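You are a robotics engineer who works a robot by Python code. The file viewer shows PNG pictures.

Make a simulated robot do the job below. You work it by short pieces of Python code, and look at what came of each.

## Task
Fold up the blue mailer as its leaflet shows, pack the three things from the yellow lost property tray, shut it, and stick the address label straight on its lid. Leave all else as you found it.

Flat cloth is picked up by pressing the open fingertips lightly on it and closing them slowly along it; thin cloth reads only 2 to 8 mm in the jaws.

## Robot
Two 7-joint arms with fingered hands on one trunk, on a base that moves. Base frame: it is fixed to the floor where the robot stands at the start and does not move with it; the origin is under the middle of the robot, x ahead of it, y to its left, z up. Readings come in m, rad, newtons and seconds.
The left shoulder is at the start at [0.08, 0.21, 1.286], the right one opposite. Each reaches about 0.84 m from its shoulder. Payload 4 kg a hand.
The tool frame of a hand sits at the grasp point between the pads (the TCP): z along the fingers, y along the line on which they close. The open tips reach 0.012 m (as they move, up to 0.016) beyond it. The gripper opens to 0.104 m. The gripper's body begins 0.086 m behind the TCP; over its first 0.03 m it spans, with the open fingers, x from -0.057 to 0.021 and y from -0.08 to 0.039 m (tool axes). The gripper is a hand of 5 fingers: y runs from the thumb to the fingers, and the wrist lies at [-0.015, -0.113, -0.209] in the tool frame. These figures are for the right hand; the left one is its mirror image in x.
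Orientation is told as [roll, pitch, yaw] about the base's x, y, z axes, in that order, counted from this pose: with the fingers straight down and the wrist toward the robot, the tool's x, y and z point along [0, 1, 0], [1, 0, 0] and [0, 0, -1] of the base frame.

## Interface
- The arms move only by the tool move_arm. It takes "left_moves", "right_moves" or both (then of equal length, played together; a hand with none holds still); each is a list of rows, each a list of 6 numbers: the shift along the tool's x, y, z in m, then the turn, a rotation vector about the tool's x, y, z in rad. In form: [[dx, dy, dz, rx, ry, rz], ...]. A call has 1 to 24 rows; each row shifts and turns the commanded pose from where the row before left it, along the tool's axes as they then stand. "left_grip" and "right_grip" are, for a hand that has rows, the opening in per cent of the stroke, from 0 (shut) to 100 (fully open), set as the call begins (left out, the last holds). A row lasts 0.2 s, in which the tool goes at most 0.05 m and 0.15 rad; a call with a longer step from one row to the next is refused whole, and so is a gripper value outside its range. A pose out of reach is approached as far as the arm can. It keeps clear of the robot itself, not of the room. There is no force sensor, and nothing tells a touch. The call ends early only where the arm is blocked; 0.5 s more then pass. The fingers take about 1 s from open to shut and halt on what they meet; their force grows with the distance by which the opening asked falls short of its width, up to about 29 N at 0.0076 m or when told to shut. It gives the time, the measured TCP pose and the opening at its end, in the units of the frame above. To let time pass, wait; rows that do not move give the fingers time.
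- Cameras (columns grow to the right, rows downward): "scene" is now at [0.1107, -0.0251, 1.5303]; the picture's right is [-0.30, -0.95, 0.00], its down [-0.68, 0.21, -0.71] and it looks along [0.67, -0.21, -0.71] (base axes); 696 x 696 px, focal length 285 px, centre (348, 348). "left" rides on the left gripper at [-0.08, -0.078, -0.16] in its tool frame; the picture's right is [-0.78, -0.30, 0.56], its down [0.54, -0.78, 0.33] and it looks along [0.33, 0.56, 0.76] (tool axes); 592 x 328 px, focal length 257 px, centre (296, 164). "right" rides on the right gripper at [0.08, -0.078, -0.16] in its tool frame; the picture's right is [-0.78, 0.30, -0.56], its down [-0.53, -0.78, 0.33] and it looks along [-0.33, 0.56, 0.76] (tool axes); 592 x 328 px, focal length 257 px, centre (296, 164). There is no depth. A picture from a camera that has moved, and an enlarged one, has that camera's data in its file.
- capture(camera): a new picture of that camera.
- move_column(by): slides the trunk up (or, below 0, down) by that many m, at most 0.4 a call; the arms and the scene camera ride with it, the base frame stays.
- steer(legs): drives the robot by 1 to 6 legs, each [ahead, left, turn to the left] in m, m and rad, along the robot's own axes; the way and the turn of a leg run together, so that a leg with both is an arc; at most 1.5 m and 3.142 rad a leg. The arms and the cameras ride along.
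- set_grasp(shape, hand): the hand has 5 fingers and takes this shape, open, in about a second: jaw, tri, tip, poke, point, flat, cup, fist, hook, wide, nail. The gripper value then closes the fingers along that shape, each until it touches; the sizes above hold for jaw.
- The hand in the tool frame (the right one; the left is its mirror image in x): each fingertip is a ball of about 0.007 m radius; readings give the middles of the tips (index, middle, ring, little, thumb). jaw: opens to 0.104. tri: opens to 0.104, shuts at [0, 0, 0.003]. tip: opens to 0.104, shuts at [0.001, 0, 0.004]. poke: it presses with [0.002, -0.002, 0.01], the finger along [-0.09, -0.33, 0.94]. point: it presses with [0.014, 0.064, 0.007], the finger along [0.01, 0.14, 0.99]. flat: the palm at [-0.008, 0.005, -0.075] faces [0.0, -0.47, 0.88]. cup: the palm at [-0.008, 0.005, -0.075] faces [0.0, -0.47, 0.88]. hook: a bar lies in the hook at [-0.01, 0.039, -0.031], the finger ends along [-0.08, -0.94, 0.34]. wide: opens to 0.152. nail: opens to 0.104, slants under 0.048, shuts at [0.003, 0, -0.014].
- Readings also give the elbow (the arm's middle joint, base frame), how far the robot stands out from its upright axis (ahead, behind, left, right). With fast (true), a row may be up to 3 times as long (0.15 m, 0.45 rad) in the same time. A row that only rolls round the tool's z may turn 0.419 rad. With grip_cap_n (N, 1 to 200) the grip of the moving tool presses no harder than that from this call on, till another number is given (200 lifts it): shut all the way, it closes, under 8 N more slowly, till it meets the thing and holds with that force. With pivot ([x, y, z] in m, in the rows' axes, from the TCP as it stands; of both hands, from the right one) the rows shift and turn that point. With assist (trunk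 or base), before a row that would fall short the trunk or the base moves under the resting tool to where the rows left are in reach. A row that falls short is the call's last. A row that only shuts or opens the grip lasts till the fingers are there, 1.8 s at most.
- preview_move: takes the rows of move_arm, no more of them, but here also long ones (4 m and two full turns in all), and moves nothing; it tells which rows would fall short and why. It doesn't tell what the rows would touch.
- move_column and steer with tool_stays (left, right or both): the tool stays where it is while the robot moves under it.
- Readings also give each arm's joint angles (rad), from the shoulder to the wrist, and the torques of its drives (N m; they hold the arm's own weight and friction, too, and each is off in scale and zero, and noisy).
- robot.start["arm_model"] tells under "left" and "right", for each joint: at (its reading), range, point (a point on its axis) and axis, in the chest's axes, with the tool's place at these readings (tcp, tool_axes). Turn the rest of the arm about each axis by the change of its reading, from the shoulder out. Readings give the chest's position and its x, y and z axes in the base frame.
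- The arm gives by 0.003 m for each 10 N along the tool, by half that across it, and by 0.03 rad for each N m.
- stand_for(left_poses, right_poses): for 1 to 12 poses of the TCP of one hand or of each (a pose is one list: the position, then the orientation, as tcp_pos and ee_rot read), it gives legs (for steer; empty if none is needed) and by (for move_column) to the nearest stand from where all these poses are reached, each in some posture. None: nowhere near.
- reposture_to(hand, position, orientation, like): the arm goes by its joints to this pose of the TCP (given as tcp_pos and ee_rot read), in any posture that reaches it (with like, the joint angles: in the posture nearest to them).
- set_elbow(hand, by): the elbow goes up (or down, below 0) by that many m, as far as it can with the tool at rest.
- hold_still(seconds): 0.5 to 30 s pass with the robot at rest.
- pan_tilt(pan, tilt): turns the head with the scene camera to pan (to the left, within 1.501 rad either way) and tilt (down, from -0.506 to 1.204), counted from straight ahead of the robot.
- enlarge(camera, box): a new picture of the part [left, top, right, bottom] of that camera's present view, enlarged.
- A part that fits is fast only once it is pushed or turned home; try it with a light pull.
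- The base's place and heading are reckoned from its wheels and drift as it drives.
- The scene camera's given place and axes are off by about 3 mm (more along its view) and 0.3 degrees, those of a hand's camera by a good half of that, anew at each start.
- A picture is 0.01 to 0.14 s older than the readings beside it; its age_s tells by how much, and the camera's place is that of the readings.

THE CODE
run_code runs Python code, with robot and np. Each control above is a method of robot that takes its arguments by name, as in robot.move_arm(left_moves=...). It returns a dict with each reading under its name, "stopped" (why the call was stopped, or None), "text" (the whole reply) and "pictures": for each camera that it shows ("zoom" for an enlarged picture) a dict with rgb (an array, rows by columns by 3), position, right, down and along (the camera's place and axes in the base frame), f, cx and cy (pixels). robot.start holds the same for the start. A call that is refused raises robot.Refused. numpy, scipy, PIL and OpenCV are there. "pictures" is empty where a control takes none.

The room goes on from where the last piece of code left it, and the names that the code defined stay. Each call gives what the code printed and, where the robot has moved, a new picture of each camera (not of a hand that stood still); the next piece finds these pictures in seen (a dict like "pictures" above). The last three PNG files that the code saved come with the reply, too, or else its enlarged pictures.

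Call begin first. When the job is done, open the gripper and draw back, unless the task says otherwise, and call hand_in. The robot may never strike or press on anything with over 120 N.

Request:
begin()

```text
The code runs in /workdir/runs/start0.
t: 0.0
left_tcp_pos: [0.4997, 0.0752, 0.9934]
left_ee_rot: [0.0, 0.001, -0.001]
left_finger_gap: 0.1037
left_shape: jaw
left_fingertips: [[-0.0059, 0.0588, 0.003], [0.0101, 0.0591, 0.0039], [0.0278, 0.06, -0.0004], [0.0433, 0.0576, -0.0194], [0.0004, -0.0592, 0.0026]]
left_joint angles: [-0.281, 0.415, -0.113, 1.819, -0.19, -1.625, 0.328]
left_joint torques: [-0.04, 9.02, 0.63, 4.22, -0.18, 0.83, -0.11]
left_elbow: [0.1797, 0.186, 1.0051]
right_tcp_pos: [0.3637, -0.3341, 1.0422]
right_ee_rot: [0.001, 0.003, 0.0]
right_finger_gap: 0.1039
right_shape: jaw
right_fingertips: [[0.0059, 0.0576, 0.0034], [-0.0111, 0.0596, 0.0041], [-0.028, 0.0596, -0.0004], [-0.0421, 0.0562, -0.0187], [-0.0002, -0.0593, 0.0018]]
right_joint angles: [0.419, 0.291, 0.293, 2.258, 0.361, -2.005, -0.478]
right_joint torques: [0.43, 7.75, -0.22, 2.09, 0.36, 0.87, -0.05]
right_elbow: [0.1414, -0.2297, 0.9956]
trunk travel left (down, up): [-0.661, 0.179]
robot x, y, heading: [0.0007, -0.0002, -0.001]
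stands out: [0.576, 0.27, 0.289, 0.396]
chest position: [0.002, -0.0011, 1.2867]
chest axes: [[1.0, 0.0, -0.002], [0.0, 1.0, 0.0006], [0.002, -0.0006, 1.0]]
head pan, tilt: [-0.302, 0.784]
at 0 s; pictures: scene, right, left
```

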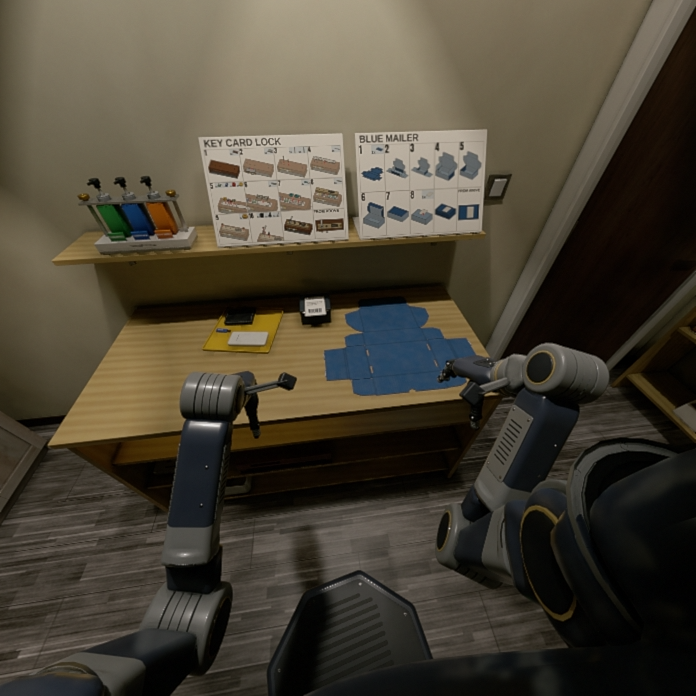

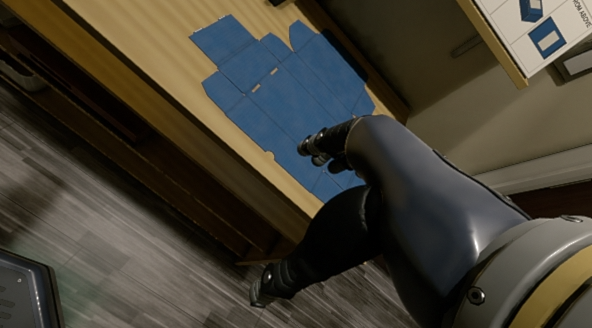

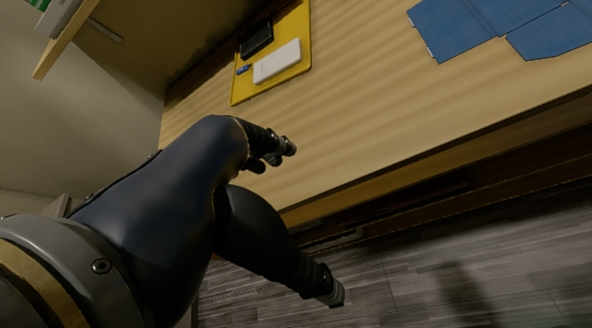

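```python
print(robot.start.keys())
print(robot.start['arm_model'])
from PIL import Image
def save(p,name):
    Image.fromarray(np.asarray(p['rgb']).astype(np.uint8)).save(name)
r=robot.enlarge(camera='scene',box=[350,120,495,245]); save(r['pictures']['zoom'],'a.png'); print(r['text'])
r=robot.enlarge(camera='scene',box=[315,270,505,410]); save(r['pictures']['zoom'],'b.png')
r=robot.enlarge(camera='scene',box=[195,270,345,370]); save(r['pictures']['zoom'],'c.png')
print({k:v for k,v in r['pictures']['zoom'].items() if k!='rgb'})
```

```text
dict_keys(['stopped', 'text', 't', 'left_tcp_pos', 'left_ee_rot', 'left_finger_gap', 'left_shape', 'left_fingertips', 'left_joint angles', 'left_joint torques', 'left_elbow', 'right_tcp_pos', 'right_ee_rot', 'right_finger_gap', 'right_shape', 'right_fingertips', 'right_joint angles', 'right_joint torques', 'right_elbow', 'trunk travel left (down, up)', 'robot x, y, heading', 'stands out', 'chest position', 'chest axes', 'head pan, tilt', 'pictures', 'arm_model'])
{'left': {'at': [-0.2803, 0.41504, -0.11362, 1.81933, -0.19059, -1.6256, 0.3283], 'range': [[-1.8675, 1.8675], [-1.15192, 2.16421], [-2.56563, 2.56563], [0.03491, 2.56563], [-2.86234, 2.86234], [-2.00713, 2.00713], [-3.00197, 3.00197]], 'point': [[0.0773, 0.2108, 0.0701], [0.0774, 0.2108, 0.0001], [0.1125, 0.2007, -0.0822], [0.1774, 0.1843, -0.2822], [0.2348, 0.1574, -0.2074], [0.3817, 0.0918, -0.082], [0.424, 0.0918, -0.1377]], 'axis': [[-0.002, 0.0006, 1.0], [-0.2766, -0.961, 0.0], [-0.3893, 0.1121, 0.9143], [-0.3744, -0.9261, -0.0459], [-0.72, 0.3215, -0.615], [-0.2569, -0.9467, -0.1942], [-0.6042, 0.0005, 0.7968]], 'slides': [False, False, False, False, False, False, False], 'tcp': [0.4958, 0.0767, -0.2908], 'tool_axes': [[0.0, 1.0, -0.0006], [1.0, 0.0, 0.003], [0.003, -0.0006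, -1.0]]}, 'right': {'at': [0.41923, 0.29234, 0.29269, 2.25881, 0.36093, -2.00521, -0.47805], 'range': [[-1.8675, 1.8675], [-1.15192, 2.16421], [-2.56563, 2.56563], [0.03491, 2.56563], [-2.86234, 2.86234], [-2.00713, 2.00713], [-3.00197, 3.00197]], 'point': [[0.0773, -0.2092, 0.0704], [0.0774, -0.2092, 0.0004], [0.1013, -0.2199, -0.0858], [0.1426, -0.2319, -0.2923], [0.1665, -0.262, -0.2021], [0.2456, -0.347, -0.0343], [0.2878, -0.3471, -0.0901]], 'axis': [[0.002, -0.0006, -1.0], [-0.4071, -0.9134, -0.0003], [0.2651, -0.1179, -0.957], [-0.642, -0.7621, -0.084], [0.3874, -0.4169, 0.8222], [-0.3669, -0.888, -0.2774], [0.6041, -0.0007, -0.7969]], 'slides': [False, False, False, False, False, False, False], 'tcp': [0.3596, -0.3322, -0.2432], 'tool_axes': [[0.0003, 1.0, -0.0007], [1.0, -0.0003, 0.0029], [0.0029, -0.0007, -1.0]]}}
4.80 times; it has an f, cx and cy of its own
{'position': array([ 0.1107, -0.0251,  1.5303]), 'right': array([-0.2977, -0.9547,  0.    ]), 'down': array([-0.6756,  0.2106, -0.7066]), 'along': array([ 0.6745, -0.2103, -0.7076]), 'f': 1322.8, 'cx': 709.9, 'cy': 477.9, 'age_s': 0.046}
at 0 s; pictures: a.png, b.png, c.png
```

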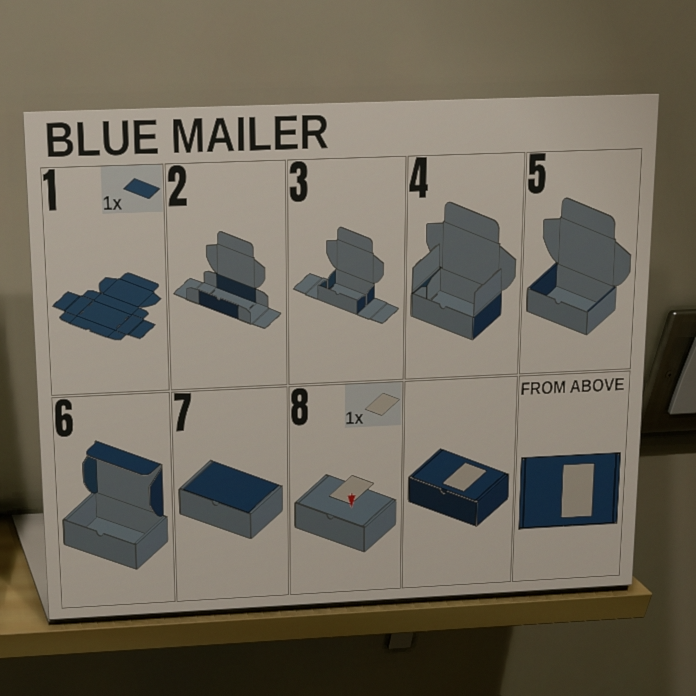

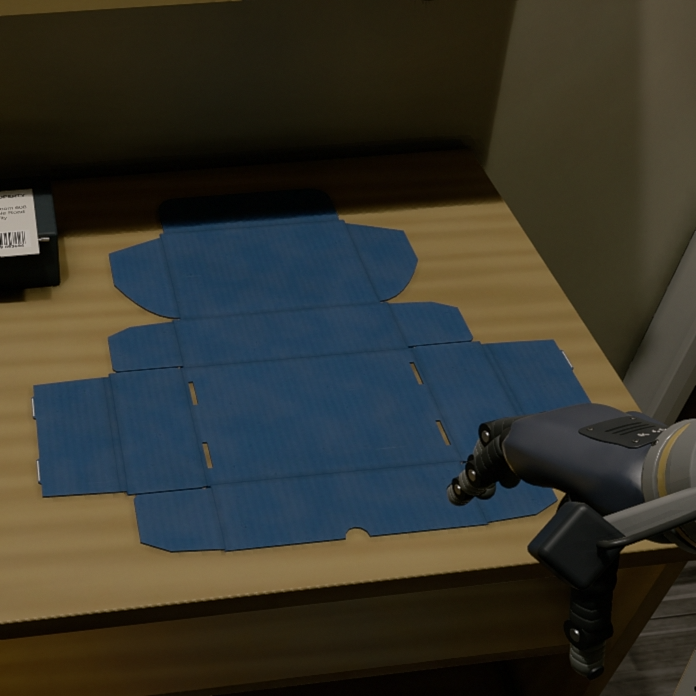

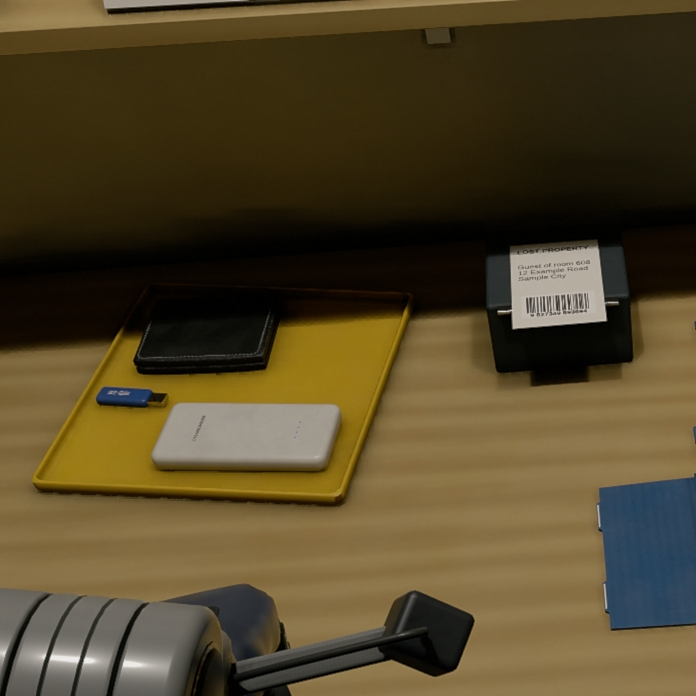

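```python
def zoom(cam,box,name):
    r=robot.enlarge(camera=cam,box=box); p=r['pictures']['zoom']; save(p,name); return p
zoom('scene',[355,140,425,200],'a.png')
zoom('scene',[420,140,490,200],'b.png')
zoom('scene',[355,185,490,240],'c.png');
```

```text
at 0 s; pictures: a.png, b.png, c.png
```

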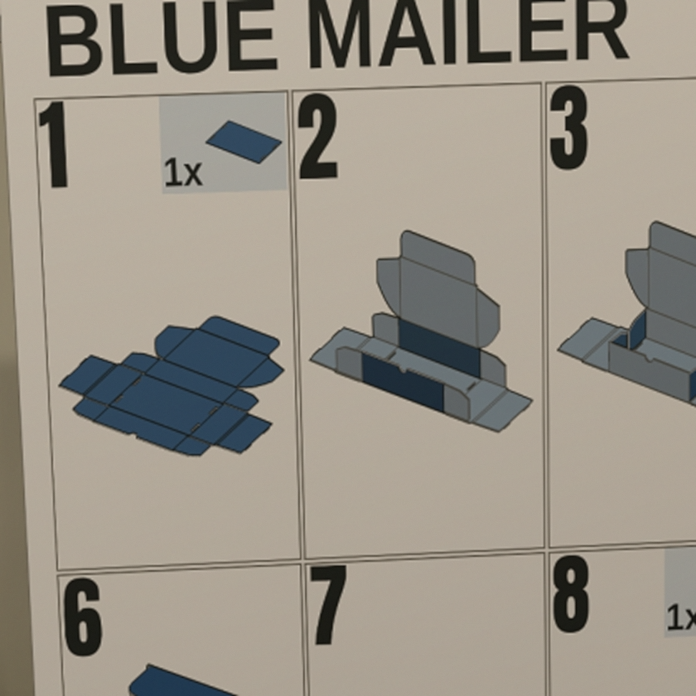

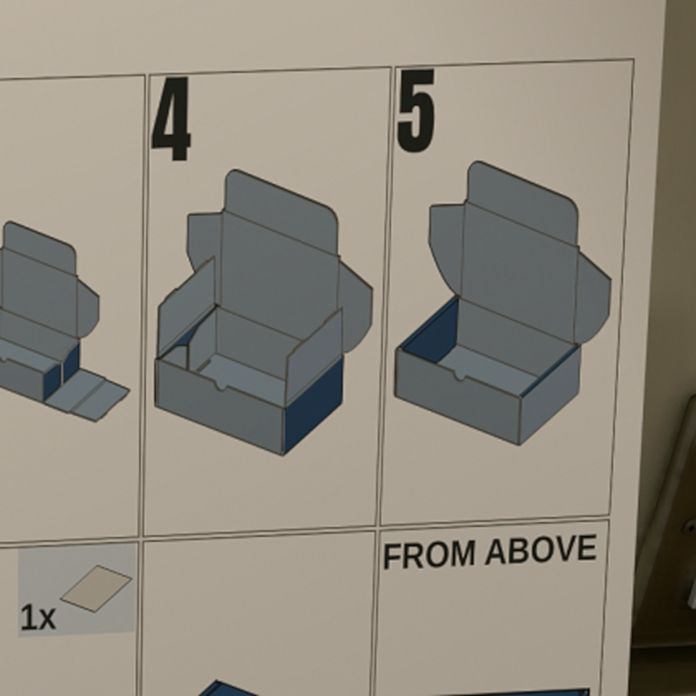

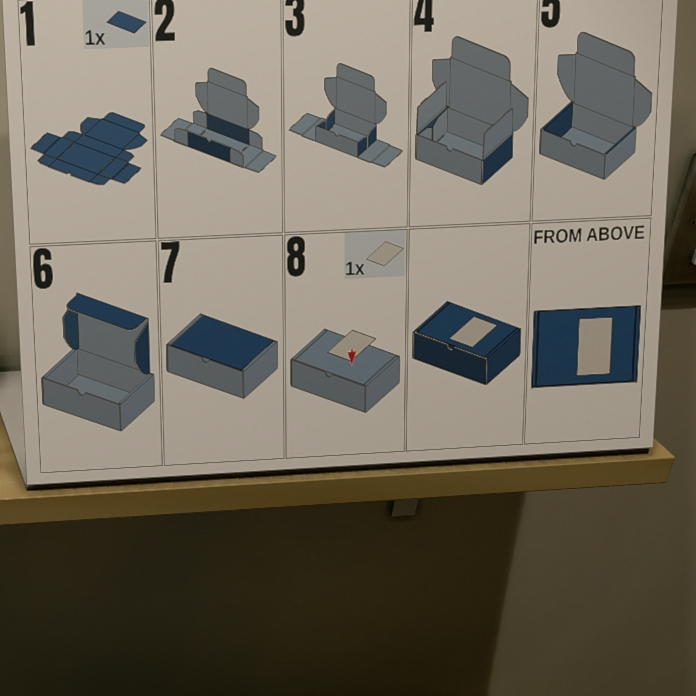

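```python
lib = r'''
import numpy as np, time, cv2
from PIL import Image, ImageDraw
from scipy.spatial.transform import Rotation as Rot, Slerp
np.set_printoptions(precision=4, suppress=True, linewidth=150)
R0=np.array([[0,1,0],[1,0,0],[0,0,-1.]]).T
def rpy2R(e): return Rot.from_euler('xyz',e).as_matrix()@R0
def R2rpy(R): return Rot.from_matrix(R@R0.T).as_euler('xyz')
def ray(p,uv):
    d=np.array(p['along'])+np.array(p['right'])*(uv[0]-p['cx'])/p['f']+np.array(p['down'])*(uv[1]-p['cy'])/p['f']
    return np.array(p['position']),d/np.linalg.norm(d)
def onz(p,uv,z):
    o,d=ray(p,uv); return o+d*(z-o[2])/d[2]
def onplane(p,uv,pt,n):
    o,d=ray(p,uv); return o+d*np.dot(np.array(pt)-o,n)/np.dot(d,n)
def proj(p,X):
    v=np.asarray(X)-np.array(p['position'])
    z=v@np.array(p['along'])
    return np.stack([p['cx']+p['f']*(v@np.array(p['right']))/z,p['cy']+p['f']*(v@np.array(p['down']))/z],-1)
def tri(*obs):
    A=np.zeros((3,3));b=np.zeros(3);rs=[]
    for p,uv in obs:
        o,d=ray(p,uv);M=np.eye(3)-np.outer(d,d);A+=M;b+=M@o;rs.append((o,M))
    X=np.linalg.solve(A,b)
    return X,[round(float(np.linalg.norm(M@(X-o))),4) for o,M in rs]
def save(p,name):
    Image.fromarray(np.asarray(p['rgb']).astype(np.uint8)).save(name)
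def zoom(cam,box,name=None):
    r=robot.enlarge(camera=cam,box=[int(round(b)) for b in box]); p=r['pictures']['zoom']
    if name: save(p,name)
    return p
'''
open('lib.py','w').write(lib); exec(lib)
S0=robot.start['pictures']
ps=zoom('scene',[315,270,505,410])
pr=zoom('right',[170,0,400,200],'a.png')
pl=zoom('left',[380,0,592,110],'b.png')
print({k:v for k,v in ps.items() if k!='rgb'}, ps['rgb'].shape, pr['rgb'].shape, pl['rgb'].shape)
```

```text
{'position': array([ 0.1107, -0.0251,  1.5303]), 'right': array([-0.2977, -0.9547,  0.    ]), 'down': array([-0.6756,  0.2106, -0.7066]), 'along': array([ 0.6745, -0.2103, -0.7076]), 'f': 1044.4, 'cx': 120.9, 'cy': 377.3, 'age_s': 0.046} (696, 696, 3) (328, 592, 3) (328, 592, 3)
at 0 s; pictures: a.png, b.png
```

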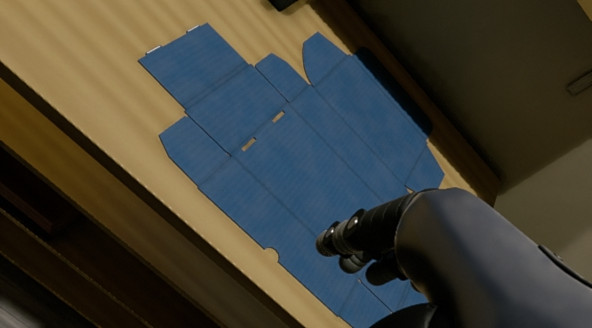

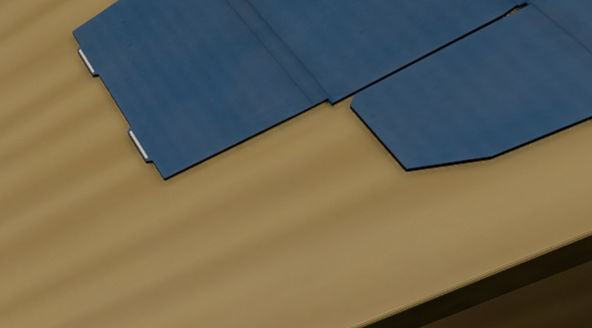

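```python
print(tri((ps,(43,496)),(pr,(138,61)),(pl,(165,179))))
print(tri((ps,(34,386)),(pr,(207,23)),(pl,(73,32))))
print(tri((ps,(140,543)),(pr,(159,135)),(pl,(406,169))))
z=0.78
```

```text
(array([ 0.6893, -0.1276,  0.7922]), [0.0054, 0.0015, 0.0047])
(array([ 0.825 , -0.1526,  0.793 ]), [0.0059, 0.0022, 0.0048])
(array([ 0.6176, -0.1955,  0.7902]), [0.005, 0.0023, 0.0039])
at 0 s; pictures: none, as the robot has not moved
```

```python
lib2 = r'''
def ortho(p,z,xr,yr,res=0.001,name=None,grid=0.05):
    xs=np.arange(xr[1],xr[0],-res); ys=np.arange(yr[1],yr[0],-res)
    X,Y=np.meshgrid(xs,ys,indexing='ij')
    P=np.stack([X,Y,np.full_like(X,z)],-1)
    uv=proj(p,P).astype(np.float32)-0.5
    im=cv2.remap(np.asarray(p['rgb']).astype(np.uint8),uv[...,0],uv[...,1],cv2.INTER_CUBIC)
    im=np.clip(255*(im/255.)**0.7,0,255).astype(np.uint8)
    if grid:
        ov=im.copy()
        for x in np.arange(np.ceil(xr[0]/grid)*grid,xr[1],grid):
            r=int(round((xr[1]-x)/res)); cv2.line(ov,(0,r),(im.shape[1],r),(255,255,255),1); cv2.putText(im,'%.2f'%x,(2,r-2),0,0.4,(255,255,0),1); cv2.putText(ov,'%.2f'%x,(2,r-2),0,0.4,(255,255,0),1)
        for y in np.arange(np.ceil(yr[0]/grid)*grid,yr[1],grid):
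            c=int(round((yr[1]-y)/res)); cv2.line(ov,(c,0),(c,im.shape[0]),(255,255,255),1); cv2.putText(im,'%.2f'%y,(c+2,12),0,0.4,(255,255,0),1); cv2.putText(ov,'%.2f'%y,(c+2,12),0,0.4,(255,255,0),1)
        im=(0.75*im+0.25*ov).astype(np.uint8)
    if name: Image.fromarray(im).save(name)
    return im
'''
open('lib.py','a').write(lib2); exec(lib2)
p=zoom('scene',[30,170,530,520])
ortho(p,0.79,(0.4,1.25),(-0.85,0.65),0.0015,'a.png',0.1)
ortho(ps,0.79,(0.5,1.1),(-0.8,-0.05),0.001,'b.png',0.05);
```

```text
at 0 s; pictures: a.png, b.png
```

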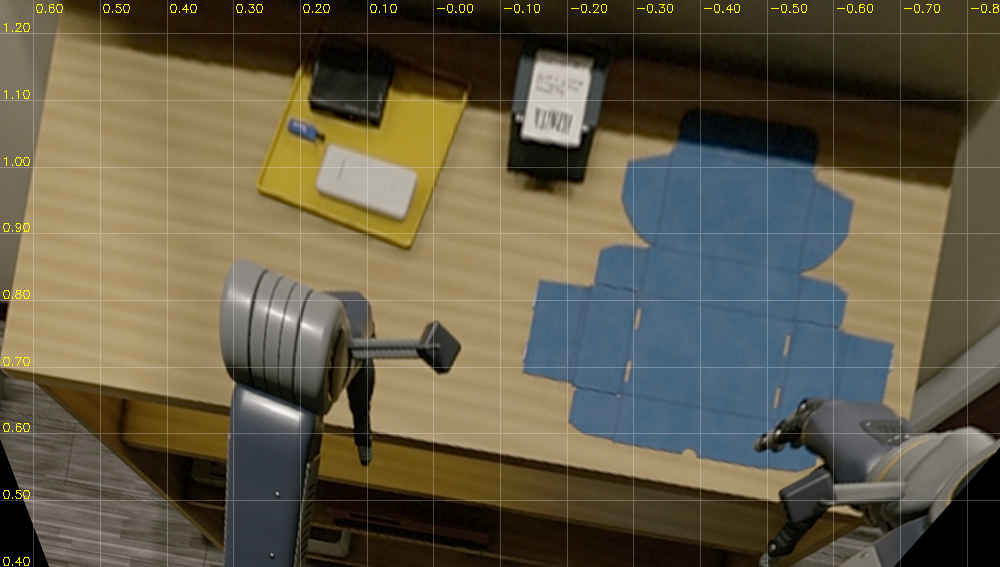

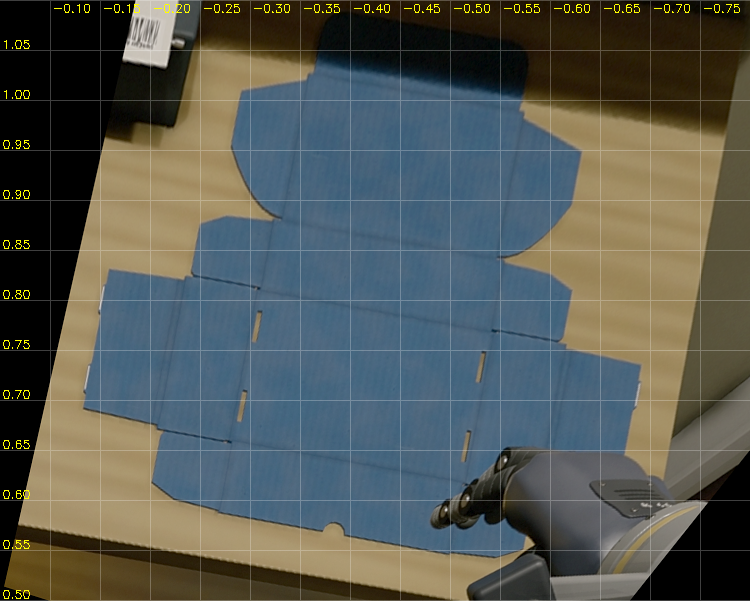

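```python
p=S0['scene']
for z in (0.1,0.2,0.3): print(z,onz(p,(360,571),z),onz(p,(300,597),z),onz(p,(415,605),z))
for uv in [(447,478),(170,513),(483,370),(620,382),(696,440)]: print(uv,onz(p,uv,0))
r=robot.pan_tilt(pan=-1.0,tilt=1.0); print(r['text']); save(r['pictures']['scene'],'a.png') if r['pictures'] else None
```

```text
0.1 [ 0.2622 -0.1224  0.1   ] [0.256 0.12  0.1  ] [ 0.1059 -0.2855  0.1   ]
0.2 [ 0.2516 -0.1156  0.2   ] [0.2458 0.1098 0.2   ] [ 0.1063 -0.2673  0.2   ]
0.3 [ 0.2411 -0.1088  0.3   ] [0.2357 0.0997 0.3   ] [ 0.1066 -0.2491  0.3   ]
(447, 478) [ 0.5016 -0.6875  0.    ]
(170, 513) [ 0.754   0.6707 -0.    ]
(483, 370) [ 1.0773 -1.3225  0.    ]
(620, 382) [ 0.7096 -2.1432  0.    ]
(696, 440) [ 0.263  -2.1639  0.    ]
t: 1.5
left_tcp_pos: [0.4998, 0.0749, 0.9938]
left_ee_rot: [0.002, 0.001, -0.001]
left_finger_gap: 0.1037
left_shape: jaw
left_fingertips: [[-0.0059, 0.0588, 0.003], [0.0101, 0.0591, 0.0039], [0.0278, 0.06, -0.0004], [0.0433, 0.0576, -0.0194], [0.0004, -0.0592, 0.0026]]
left_joint angles: [-0.281, 0.417, -0.113, 1.819, -0.19, -1.628, 0.328]
left_joint torques: [-0.08, 9.1, 0.57, 4.25, -0.18, 0.83, -0.14]
left_elbow: [0.1796, 0.1826, 1.0022]
right_tcp_pos: [0.3639, -0.3345, 1.0425]
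right_ee_rot: [0.002, 0.003, 0.0]
right_finger_gap: 0.1039
right_shape: jaw
right_fingertips: [[0.0059, 0.0576, 0.0034], [-0.0111, 0.0596, 0.0041], [-0.028, 0.0596, -0.0004], [-0.0421, 0.0562, -0.0187], [-0.0002, -0.0593, 0.0018]]
right_joint angles: [0.421, 0.295, 0.293, 2.257, 0.361, -2.009, -0.478]
right_joint torques: [0.44, 7.68, -0.36, 1.98, 0.37, 0.85, -0.06]
right_elbow: [0.1465, -0.2331, 0.9929]
trunk travel left (down, up): [-0.661, 0.179]
robot x, y, heading: [0.0007, -0.0002, -0.001]
stands out: [0.576, 0.27, 0.289, 0.396]
chest position: [0.0019, -0.0011, 1.2867]
chest axes: [[1.0, 0.0, -0.002], [0.0, 1.0, 0.0006], [0.002, -0.0006, 1.0]]
head pan, tilt: [-1.0, 1.0]
at 1 s; pictures: scene
```

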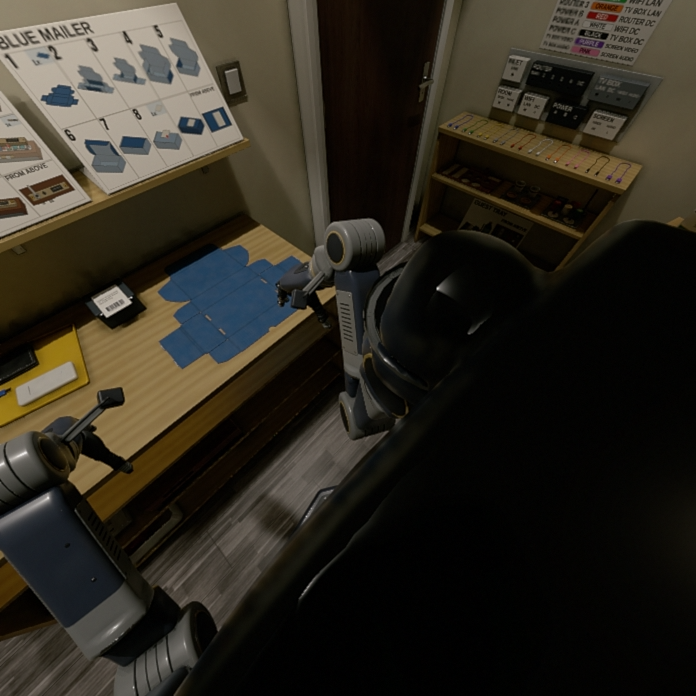

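```python
p_shelf0=zoom('scene',[0,0,330,330])
robot.pan_tilt(pan=0,tilt=0.85)
r=robot.steer(legs=[[0.0,-0.31,0.0],[0.15,0,0],[0,0,-0.16]])
print(r['text'])
```

```text
t: 7.3
left_tcp_pos: [0.6555, -0.3299, 0.9941]
left_ee_rot: [0.0, 0.002, -0.176]
left_finger_gap: 0.1037
left_shape: jaw
left_fingertips: [[-0.0059, 0.0588, 0.003], [0.0101, 0.0591, 0.0039], [0.0278, 0.06, -0.0004], [0.0433, 0.0576, -0.0194], [0.0004, -0.0592, 0.0026]]
left_joint angles: [-0.279, 0.415, -0.113, 1.819, -0.19, -1.627, 0.328]
left_joint torques: [0.01, 9.02, 0.84, 3.99, -0.05, 0.94, -0.15]
left_elbow: [0.3598, -0.1713, 1.0023]
right_tcp_pos: [0.4496, -0.7102, 1.0415]
right_ee_rot: [-0.001, 0.002, -0.178]
right_finger_gap: 0.1038
right_shape: jaw
right_fingertips: [[0.0059, 0.0576, 0.0034], [-0.0111, 0.0596, 0.0041], [-0.028, 0.0596, -0.0004], [-0.0421, 0.0562, -0.0187], [-0.0002, -0.0593, 0.0018]]
right_joint angles: [0.419, 0.293, 0.293, 2.258, 0.361, -2.007, -0.478]
right_joint torques: [0.11, 7.58, -0.49, 1.68, 0.26, 1.0, -0.07]
right_elbow: [0.25, -0.572, 0.9942]
trunk travel left (down, up): [-0.661, 0.179]
robot x, y, heading: [0.1505, -0.3159, -0.182]
stands out: [0.575, 0.27, 0.29, 0.395]
chest position: [0.1535, -0.3167, 1.2859]
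chest axes: [[0.9844, -0.1761, -0.0014], [0.1761, 0.9844, -0.0001], [0.0014, -0.0002, 1.0]]
head pan, tilt: [-0.002, 0.852]
at 7 s; pictures: scene, right, left, 014_zoom.png
```

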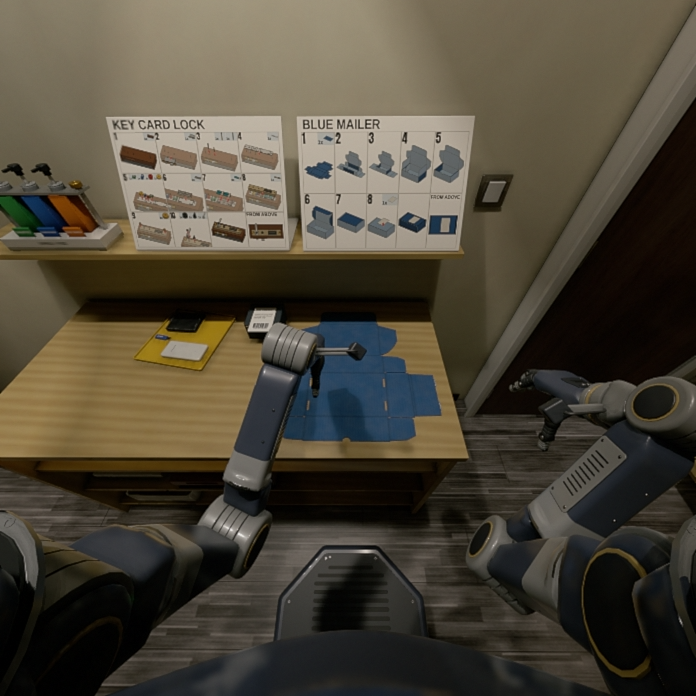

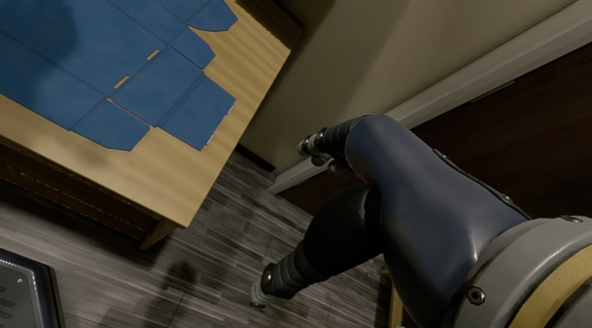

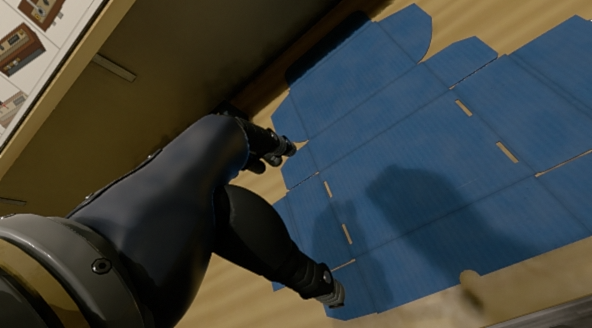

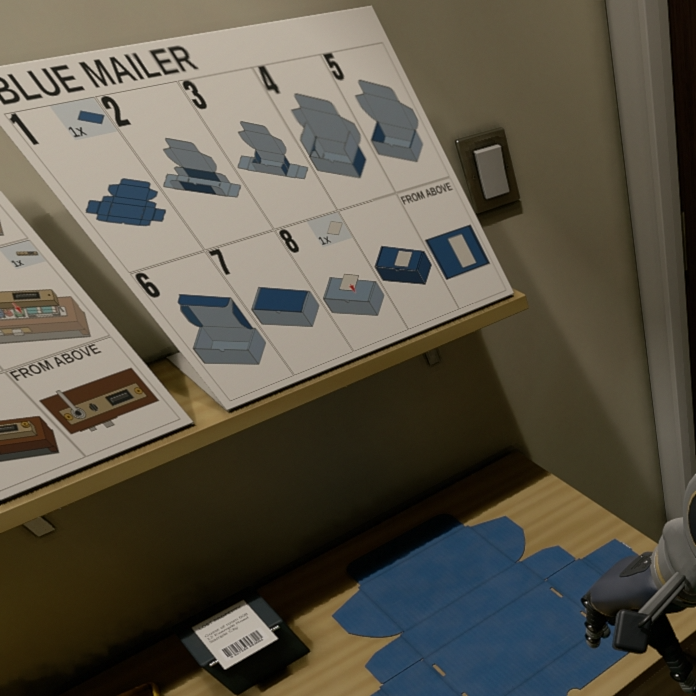

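```python
lib3 = r'''
WH=-0.177; WO=np.array([0.1505,-0.3159,0]); RW=Rot.from_euler('z',WH).as_matrix()
def toW(p): return RW.T@(np.asarray(p,float)-WO)
def fromW(p): return RW@np.asarray(p,float)+WO
def picW(p):
    q=dict(p)
    if q.get('W'): return q
    q['position']=toW(p['position'])
    for k in('right','down','along'): q[k]=RW.T@np.asarray(p[k])
    q['W']=True
    return q
G=globals().get('G',{'st':None,'cmd':{},'pics':{}})
def upd(r):
    if 'left_tcp_pos' in r: G['st']=r
    for k,v in (r.get('pictures') or {}).items():
        if k!='zoom': G['pics'][k]=v
    return r
def pose(h,r=None):
    r=r or G['st']; return toW(r[h+'_tcp_pos']), RW.T@rpy2R(r[h+'_ee_rot'])
def tips(h,r=None):
    r=r or G['st']; p,R=pose(h,r); return p+np.array(r[h+'_fingertips'])@R.T
def sync(h=None):
    for k in ([h] if h else ['left','right']): G['cmd'][k]=pose(k)
def E(roll=0,pitch=0,yaw=0): return rpy2R(np.radians([roll,pitch,yaw]))
def rep(hs=('left','right')):
    r=G['st']
    for h in hs:
        p,R=pose(h); c=G['cmd'][h]
        print(h,'p',p,'rpy',np.degrees(R2rpy(R)).round(1),'err mm',((p-c[0])*1000).round(1),'deg %.1f'%np.degrees(Rot.from_matrix(R@c[1].T).magnitude()),'gap',r[h+'_finger_gap'],r[h+'_shape'],'q',np.round(r[h+'_joint angles'],2))
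def interp(a,b,s):
    return a[0]+(b[0]-a[0])*s, Rot.from_rotvec(Rot.from_matrix(b[1]@a[1].T).as_rotvec()*s).as_matrix()@a[1]
def nsteps(a,b,step,rstep):
    return max(1,int(np.ceil(np.linalg.norm(b[0]-a[0])/step-1e-6)),int(np.ceil(Rot.from_matrix(b[1]@a[1].T).magnitude()/rstep-1e-6)))
def row(a,b):
    return [float(x) for x in list(a[1].T@(b[0]-a[0]))+list(Rot.from_matrix(a[1].T@b[1]).as_rotvec())]
def fixw(h,w,prev):
    if isinstance(w,tuple): 
        return (prev[0] if w[0] is None else np.array(w[0],float)), (prev[1] if w[1] is None else w[1])
    return np.array(w,float),prev[1]
def plan(L=None,R=None,step=0.04,rstep=0.13):
    W={h:w for h,w in(('left',L),('right',R)) if w is not None}
    n=max(len(w) for w in W.values()); cur={h:G['cmd'][h] for h in W}; seq={h:[cur[h]] for h in W}
    for i in range(n):
        tg={h:(fixw(h,W[h][i],cur[h]) if i<len(W[h]) else cur[h]) for h in W}
        k=max(nsteps(cur[h],tg[h],step,rstep) for h in W)
        for h in W:
            seq[h]+=[interp(cur[h],tg[h],(j+1)/k) for j in range(k)]
        cur=tg
    return seq
def go(L=None,R=None,step=0.04,rstep=0.13,lg=None,rg=None,quiet=False,**kw):
    seq=plan(L,R,step,rstep); n=len(next(iter(seq.values())))-1
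    for i in range(0,n,24):
        a=dict(kw); j=min(n,i+24)
        for h in seq:
            a[h+'_moves']=[row(seq[h][k],seq[h][k+1]) for k in range(i,j)]
        if i==0:
            if lg is not None: a['left_grip']=lg
            if rg is not None: a['right_grip']=rg
        r=upd(robot.move_arm(**a))
        for h in seq: G['cmd'][h]=seq[h][j]
        if r['stopped']:
            print('STOPPED:',r['stopped']); rep(list(seq)); 
            for h in seq: sync(h)
            raise RuntimeError('stopped')
    if not quiet: rep(list(seq))
    return r
def prev(L=None,R=None):
    seq=plan(L,R,1.0,1.0); n=len(next(iter(seq.values())))-1
    a={h+'_moves':[row(seq[h][k],seq[h][k+1]) for k in range(n)] for h in seq}
    r=robot.preview_move(**a); return r['text']
def grip(h,g,**kw):
    a={h+'_moves':[[0]*6],h+'_grip':g}; a.update(kw); r=upd(robot.move_arm(**a)); return r
def shape(h,s): return upd(robot.set_grasp(shape=s,hand=h))
def cap(cam,name=None):
    r=robot.capture(camera=cam); p=picW(r['pictures'][cam]); p['cam']=cam; p['st']=G['st']
    if name: save(p,name)
    return cal(p)
def cal(p): return p
def zoom(cam,box,name=None,gam=None):
    r=robot.enlarge(camera=cam,box=[int(round(b)) for b in box]); p=picW(r['pictures']['zoom']); p['cam']=cam; p['st']=G['st']
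    if name:
        im=np.asarray(p['rgb']).astype(np.uint8)
        if gam: im=(255*(im/255.)**gam).astype(np.uint8)
        Image.fromarray(im).save(name)
    return cal(p)
def look(cam,X,half,name=None,gam=0.7):
    p=cap(cam); uv=proj(p,np.array(X,float)); d=(np.array(X)-p['position'])@p['along']; hp=half*p['f']/d
    H,Wd=p['rgb'].shape[:2]; hx=hp*Wd/H; hy=hp
    hx=min(hx,Wd/2); hy=min(hy,H/2)
    cx=np.clip(uv[0],hx,Wd-hx); cy=np.clip(uv[1],hy,H-hy)
    return zoom(cam,[cx-hx,cy-hy,cx+hx,cy+hy],name,gam)
'''
open('lib.py','a').write(lib3); exec(lib3)
upd(r); sync(); rep()
go(L=[([0.40,0.33,1.04],E())])
p=look('scene',[0.65,0,0.79],0.35,'a.png')
ortho(p,0.79,(0.33,0.98),(-0.38,0.35),0.00075,'b.png',0.05);
```

```text
left p [0.4996 0.0751 0.9941] rpy [0.  0.1 0.1] err mm [0. 0. 0.] deg 0.0 gap 0.1037 jaw q [-0.28  0.42 -0.11  1.82 -0.19 -1.63  0.33]
right p [ 0.3639 -0.3355  1.0415] rpy [-0.1  0.1 -0.1] err mm [0. 0. 0.] deg 0.0 gap 0.1038 jaw q [ 0.42  0.29  0.29  2.26  0.36 -2.01 -0.48]
left p [0.4011 0.3302 1.038 ] rpy [0.  0.1 0.1] err mm [ 1.1  0.2 -2. ] deg 0.1 gap 0.1037 jaw q [ 0.33  0.35  0.29  2.15  0.28 -1.94 -0.45]
at 9 s; pictures: scene, left, a.png, b.png
```

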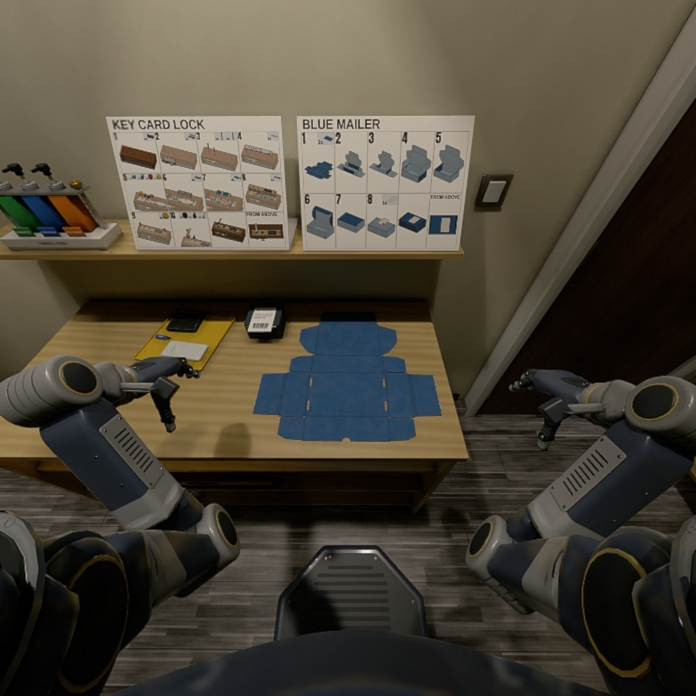

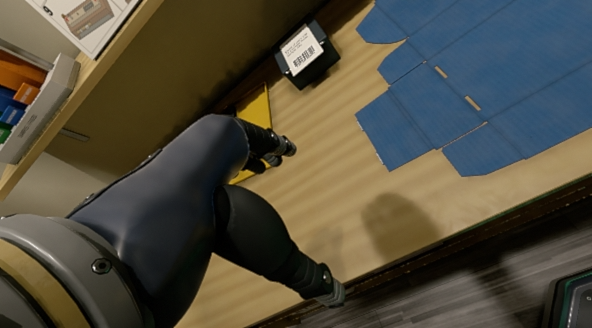

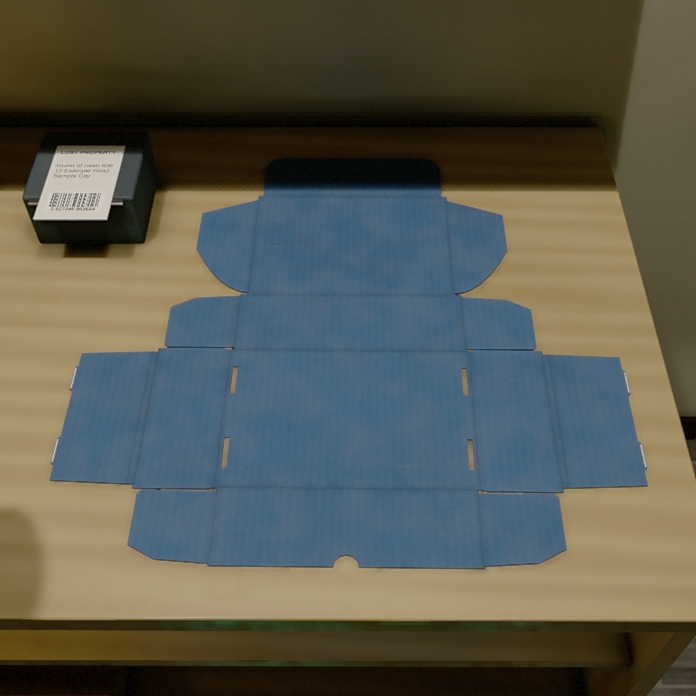

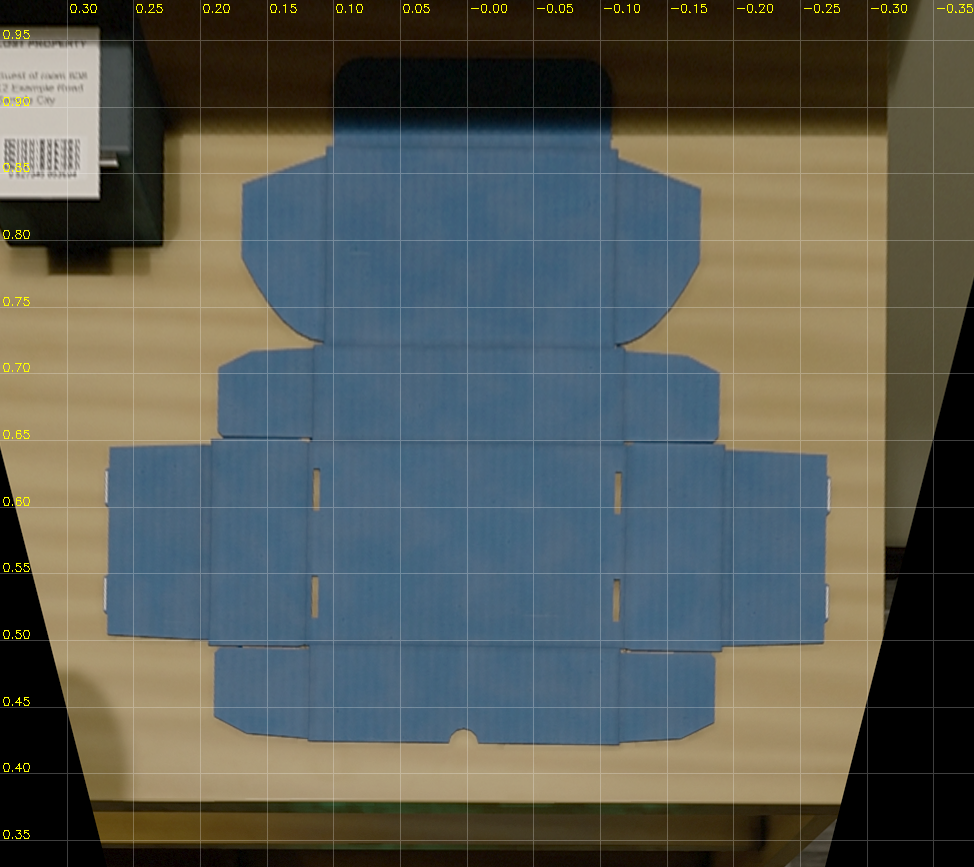

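```python
P_scene0=p
go(R=[([0.50,-0.10,0.95],E())],L=[([0.48,0.16,0.93],E())])
r=shape('right','nail'); print(r['right_fingertips'],r['right_finger_gap'])
for g in (100,60,45,30,15,0):
    r=grip('right',g); print(g,r['right_fingertips'],r['right_finger_gap'])
r=grip('right',35)
pp,_=pose('right')
look('left',pp+[0,0,0.04],0.08,'a.png')
look('scene',pp+[0,0,0.04],0.12,'b.png');
```

```text
left p [0.4793 0.1603 0.9303] rpy [0.  0.1 0.1] err mm [-0.7  0.3  0.3] deg 0.1 gap 0.1037 jaw q [-0.1   0.16 -0.02  1.88 -0.07 -1.4   0.11]
right p [ 0.4986 -0.101   0.9516] rpy [-0.1  0.1 -0. ] err mm [-1.4 -1.   1.6] deg 0.1 gap 0.1038 jaw q [-0.18  0.3  -0.15  1.8  -0.16 -1.48  0.3 ]
[[0.0004, 0.058, 0.0029], [-0.0087, -0.0031, -0.0465], [-0.0249, -0.0069, -0.0535], [-0.0366, -0.0093, -0.0567], [-0.0002, -0.0593, 0.0018]] 0.1035
100 [[-0.0001, 0.0587, 0.002], [-0.0093, -0.0044, -0.047], [-0.0249, -0.0077, -0.0554], [-0.0365, -0.0088, -0.0616], [0.0001, -0.0595, 0.0021]] 0.1039
60 [[0.0004, 0.0388, -0.0027], [-0.0093, -0.0044, -0.047], [-0.0249, -0.0077, -0.0554], [-0.0365, -0.0088, -0.0616], [-0.0009, -0.0387, -0.0039]] 0.0629
45 [[0.0009, 0.0284, -0.0143], [-0.0093, -0.0044, -0.047], [-0.0249, -0.0077, -0.0554], [-0.0362, -0.0079, -0.0617], [0.0003, -0.03, -0.0143]] 0.0435
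30 [[0.0025, 0.0218, -0.0144], [-0.0093, -0.0044, -0.047], [-0.0249, -0.0077, -0.0554], [-0.0377, -0.0084, -0.0626], [0.0022, -0.0235, -0.0145]] 0.0308
15 [[0.0031, 0.0122, -0.0149], [-0.0091, -0.0042, -0.048], [-0.0252, -0.0074, -0.0562], [-0.0355, -0.0079, -0.0626], [0.003, -0.0131, -0.0169]] 0.0141
0 [[0.0041, 0.0046, -0.0141], [-0.0089, -0.0043, -0.0468], [-0.0249, -0.0076, -0.055], [-0.0356, -0.0084, -0.0621], [0.0023, -0.007, -0.0153]] 0.0001
at 21 s; pictures: scene, right, left, a.png, b.png
```

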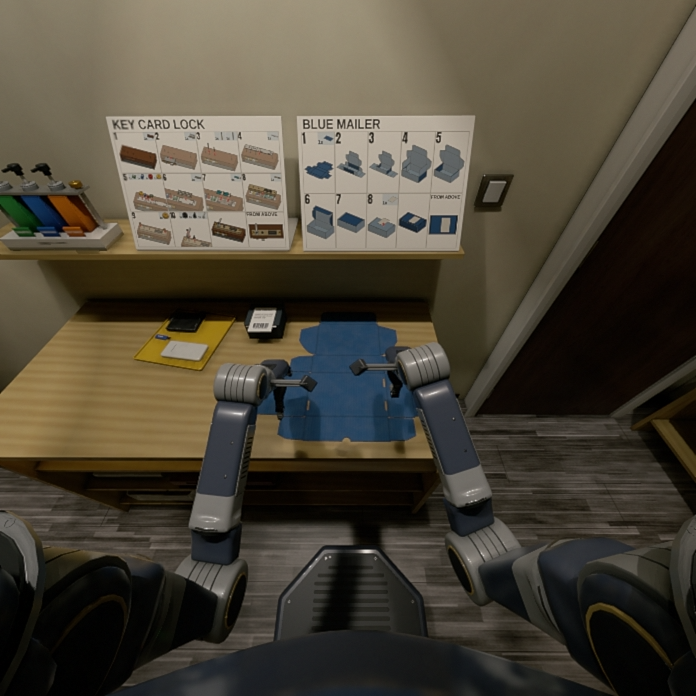

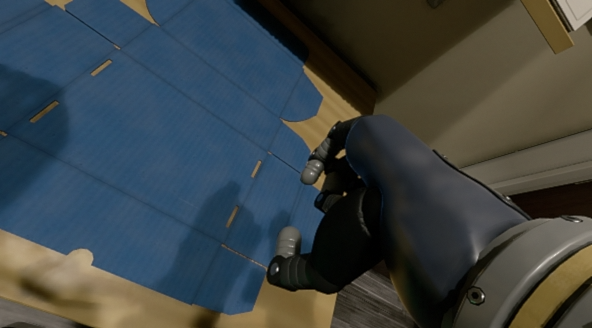

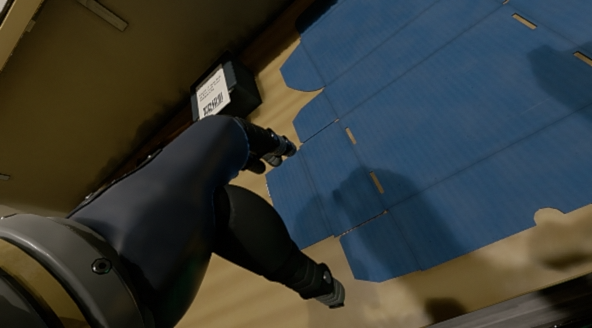

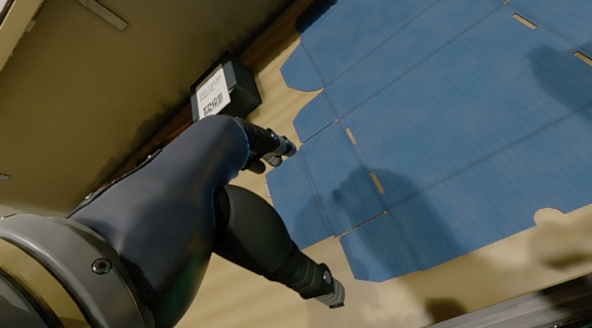

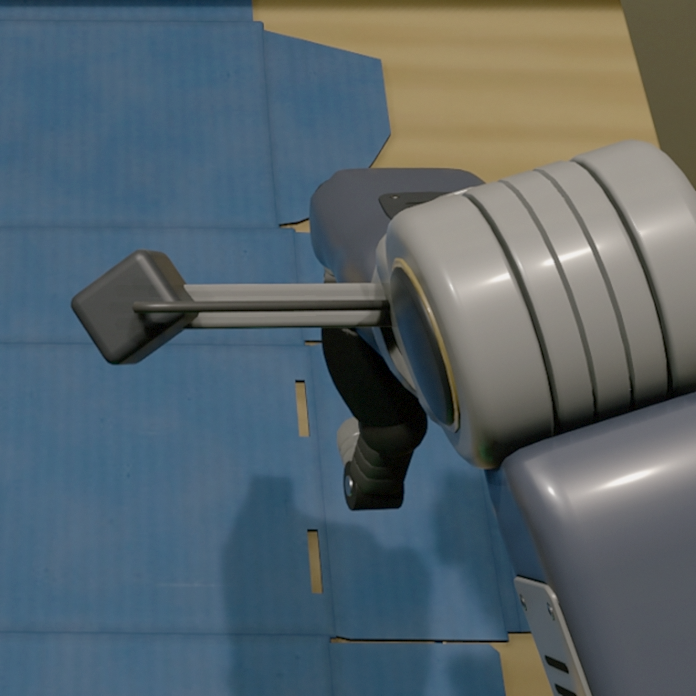

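```python
zoom('right',[240,120,380,300],'a.png',0.7)
go(L=[([0.40,0.33,1.04],E())])
print(prev(R=[([0.50,-0.05,1.05],E(0,0,70))]))
print(prev(R=[([0.50,-0.05,1.05],E(60,0,0))]))
print(prev(R=[([0.50,-0.05,1.05],E(-60,0,0))]))
```

```text
left p [0.401  0.3331 1.0386] rpy [-0.1  0.1 -0.1] err mm [ 1.   3.1 -1.4] deg 0.2 gap 0.1037 jaw q [ 0.34  0.36  0.29  2.15  0.29 -1.94 -0.46]
every row is in reach
right fingertips at the last pose, as now bent (base frame): [[0.645, -0.429, 1.064], [0.639, -0.46, 1.098], [0.651, -0.47, 1.107], [0.66, -0.477, 1.113], [0.618, -0.473, 1.066]]
every row is in reach
right fingertips at the last pose, as now bent (base frame): [[0.656, -0.466, 1.058], [0.621, -0.495, 1.067], [0.616, -0.51, 1.057], [0.613, -0.521, 1.051], [0.606, -0.459, 1.06]]
every row is in reach
right fingertips at the last pose, as now bent (base frame): [[0.66, -0.444, 1.057], [0.636, -0.415, 1.082], [0.633, -0.415, 1.101], [0.632, -0.415, 1.113], [0.61, -0.433, 1.057]]
at 23 s; pictures: scene, left, a.png
```

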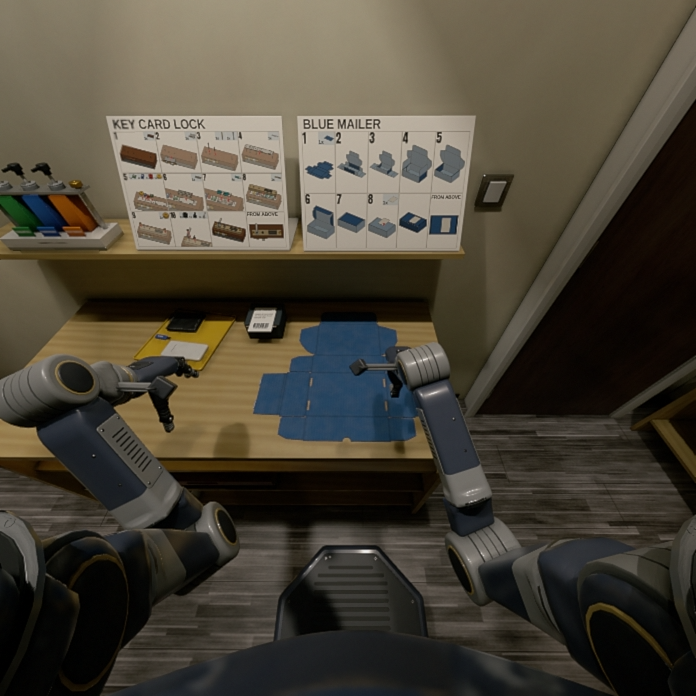

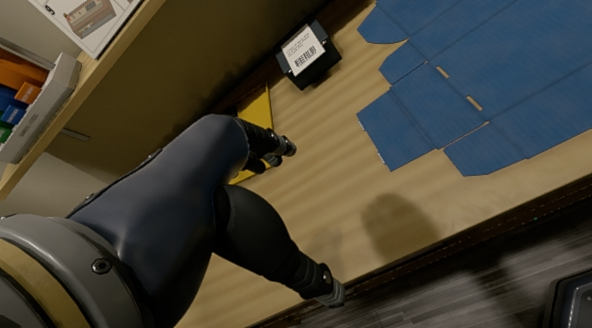

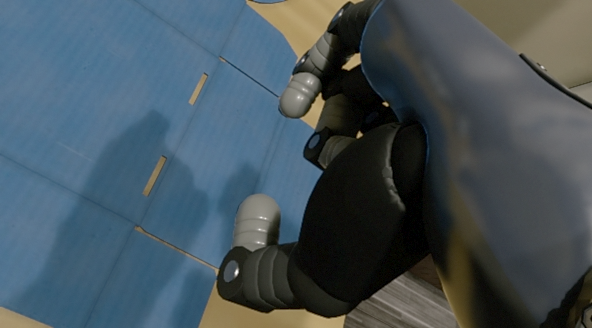

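```python
def ZY(z,y):
    z=np.array(z,float);z/=np.linalg.norm(z);y=np.array(y,float);y-=z*(y@z);y/=np.linalg.norm(y);return np.array([np.cross(y,z),y,z]).T
open('lib.py','a').write('''
def ZY(z,y):
    z=np.array(z,float);z/=np.linalg.norm(z);y=np.array(y,float);y-=z*(y@z);y/=np.linalg.norm(y);return np.array([np.cross(y,z),y,z]).T
''')
Rv=ZY([-0.7,0.0,-0.7],[0,1,0])
print(Rv)
for Rv in (ZY([-0.6,0.3,-0.6],[0.3,1,0.2]),ZY([-0.3,0.8,-0.3],[0.7,0.5,0.7]),ZY([0,1,0],[0.7,0,0.7])):
    print(Rv[:,0],prev(R=[([0.50,0.0,1.05],Rv)])[:200])
```

```text
[[-0.7071  0.     -0.7071]
 [ 0.      1.      0.    ]
 [ 0.7071  0.     -0.7071]]
[-0.6899  0.0627  0.7212] every row is in reach
right fingertips at the last pose, as now bent (base frame): [[0.66, -0.386, 1.065], [0.674, -0.428, 1.075], [0.689, -0.438, 1.069], [0.7, -0.443, 1.065], [0.638, -0.431, 1.058]]
[-0.7071  0.      0.7071] every row is in reach
right fingertips at the last pose, as now bent (base frame): [[0.661, -0.405, 1.072], [0.654, -0.448, 1.058], [0.664, -0.46, 1.048], [0.672, -0.467, 1.041], [0.625, -0.425, 1.041
[-0.7071  0.      0.7071] every row is in reach
right fingertips at the last pose, as now bent (base frame): [[0.657, -0.418, 1.07], [0.637, -0.449, 1.042], [0.645, -0.46, 1.028], [0.651, -0.467, 1.02], [0.62, -0.414, 1.034]]
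at 23 s; pictures: scene
```

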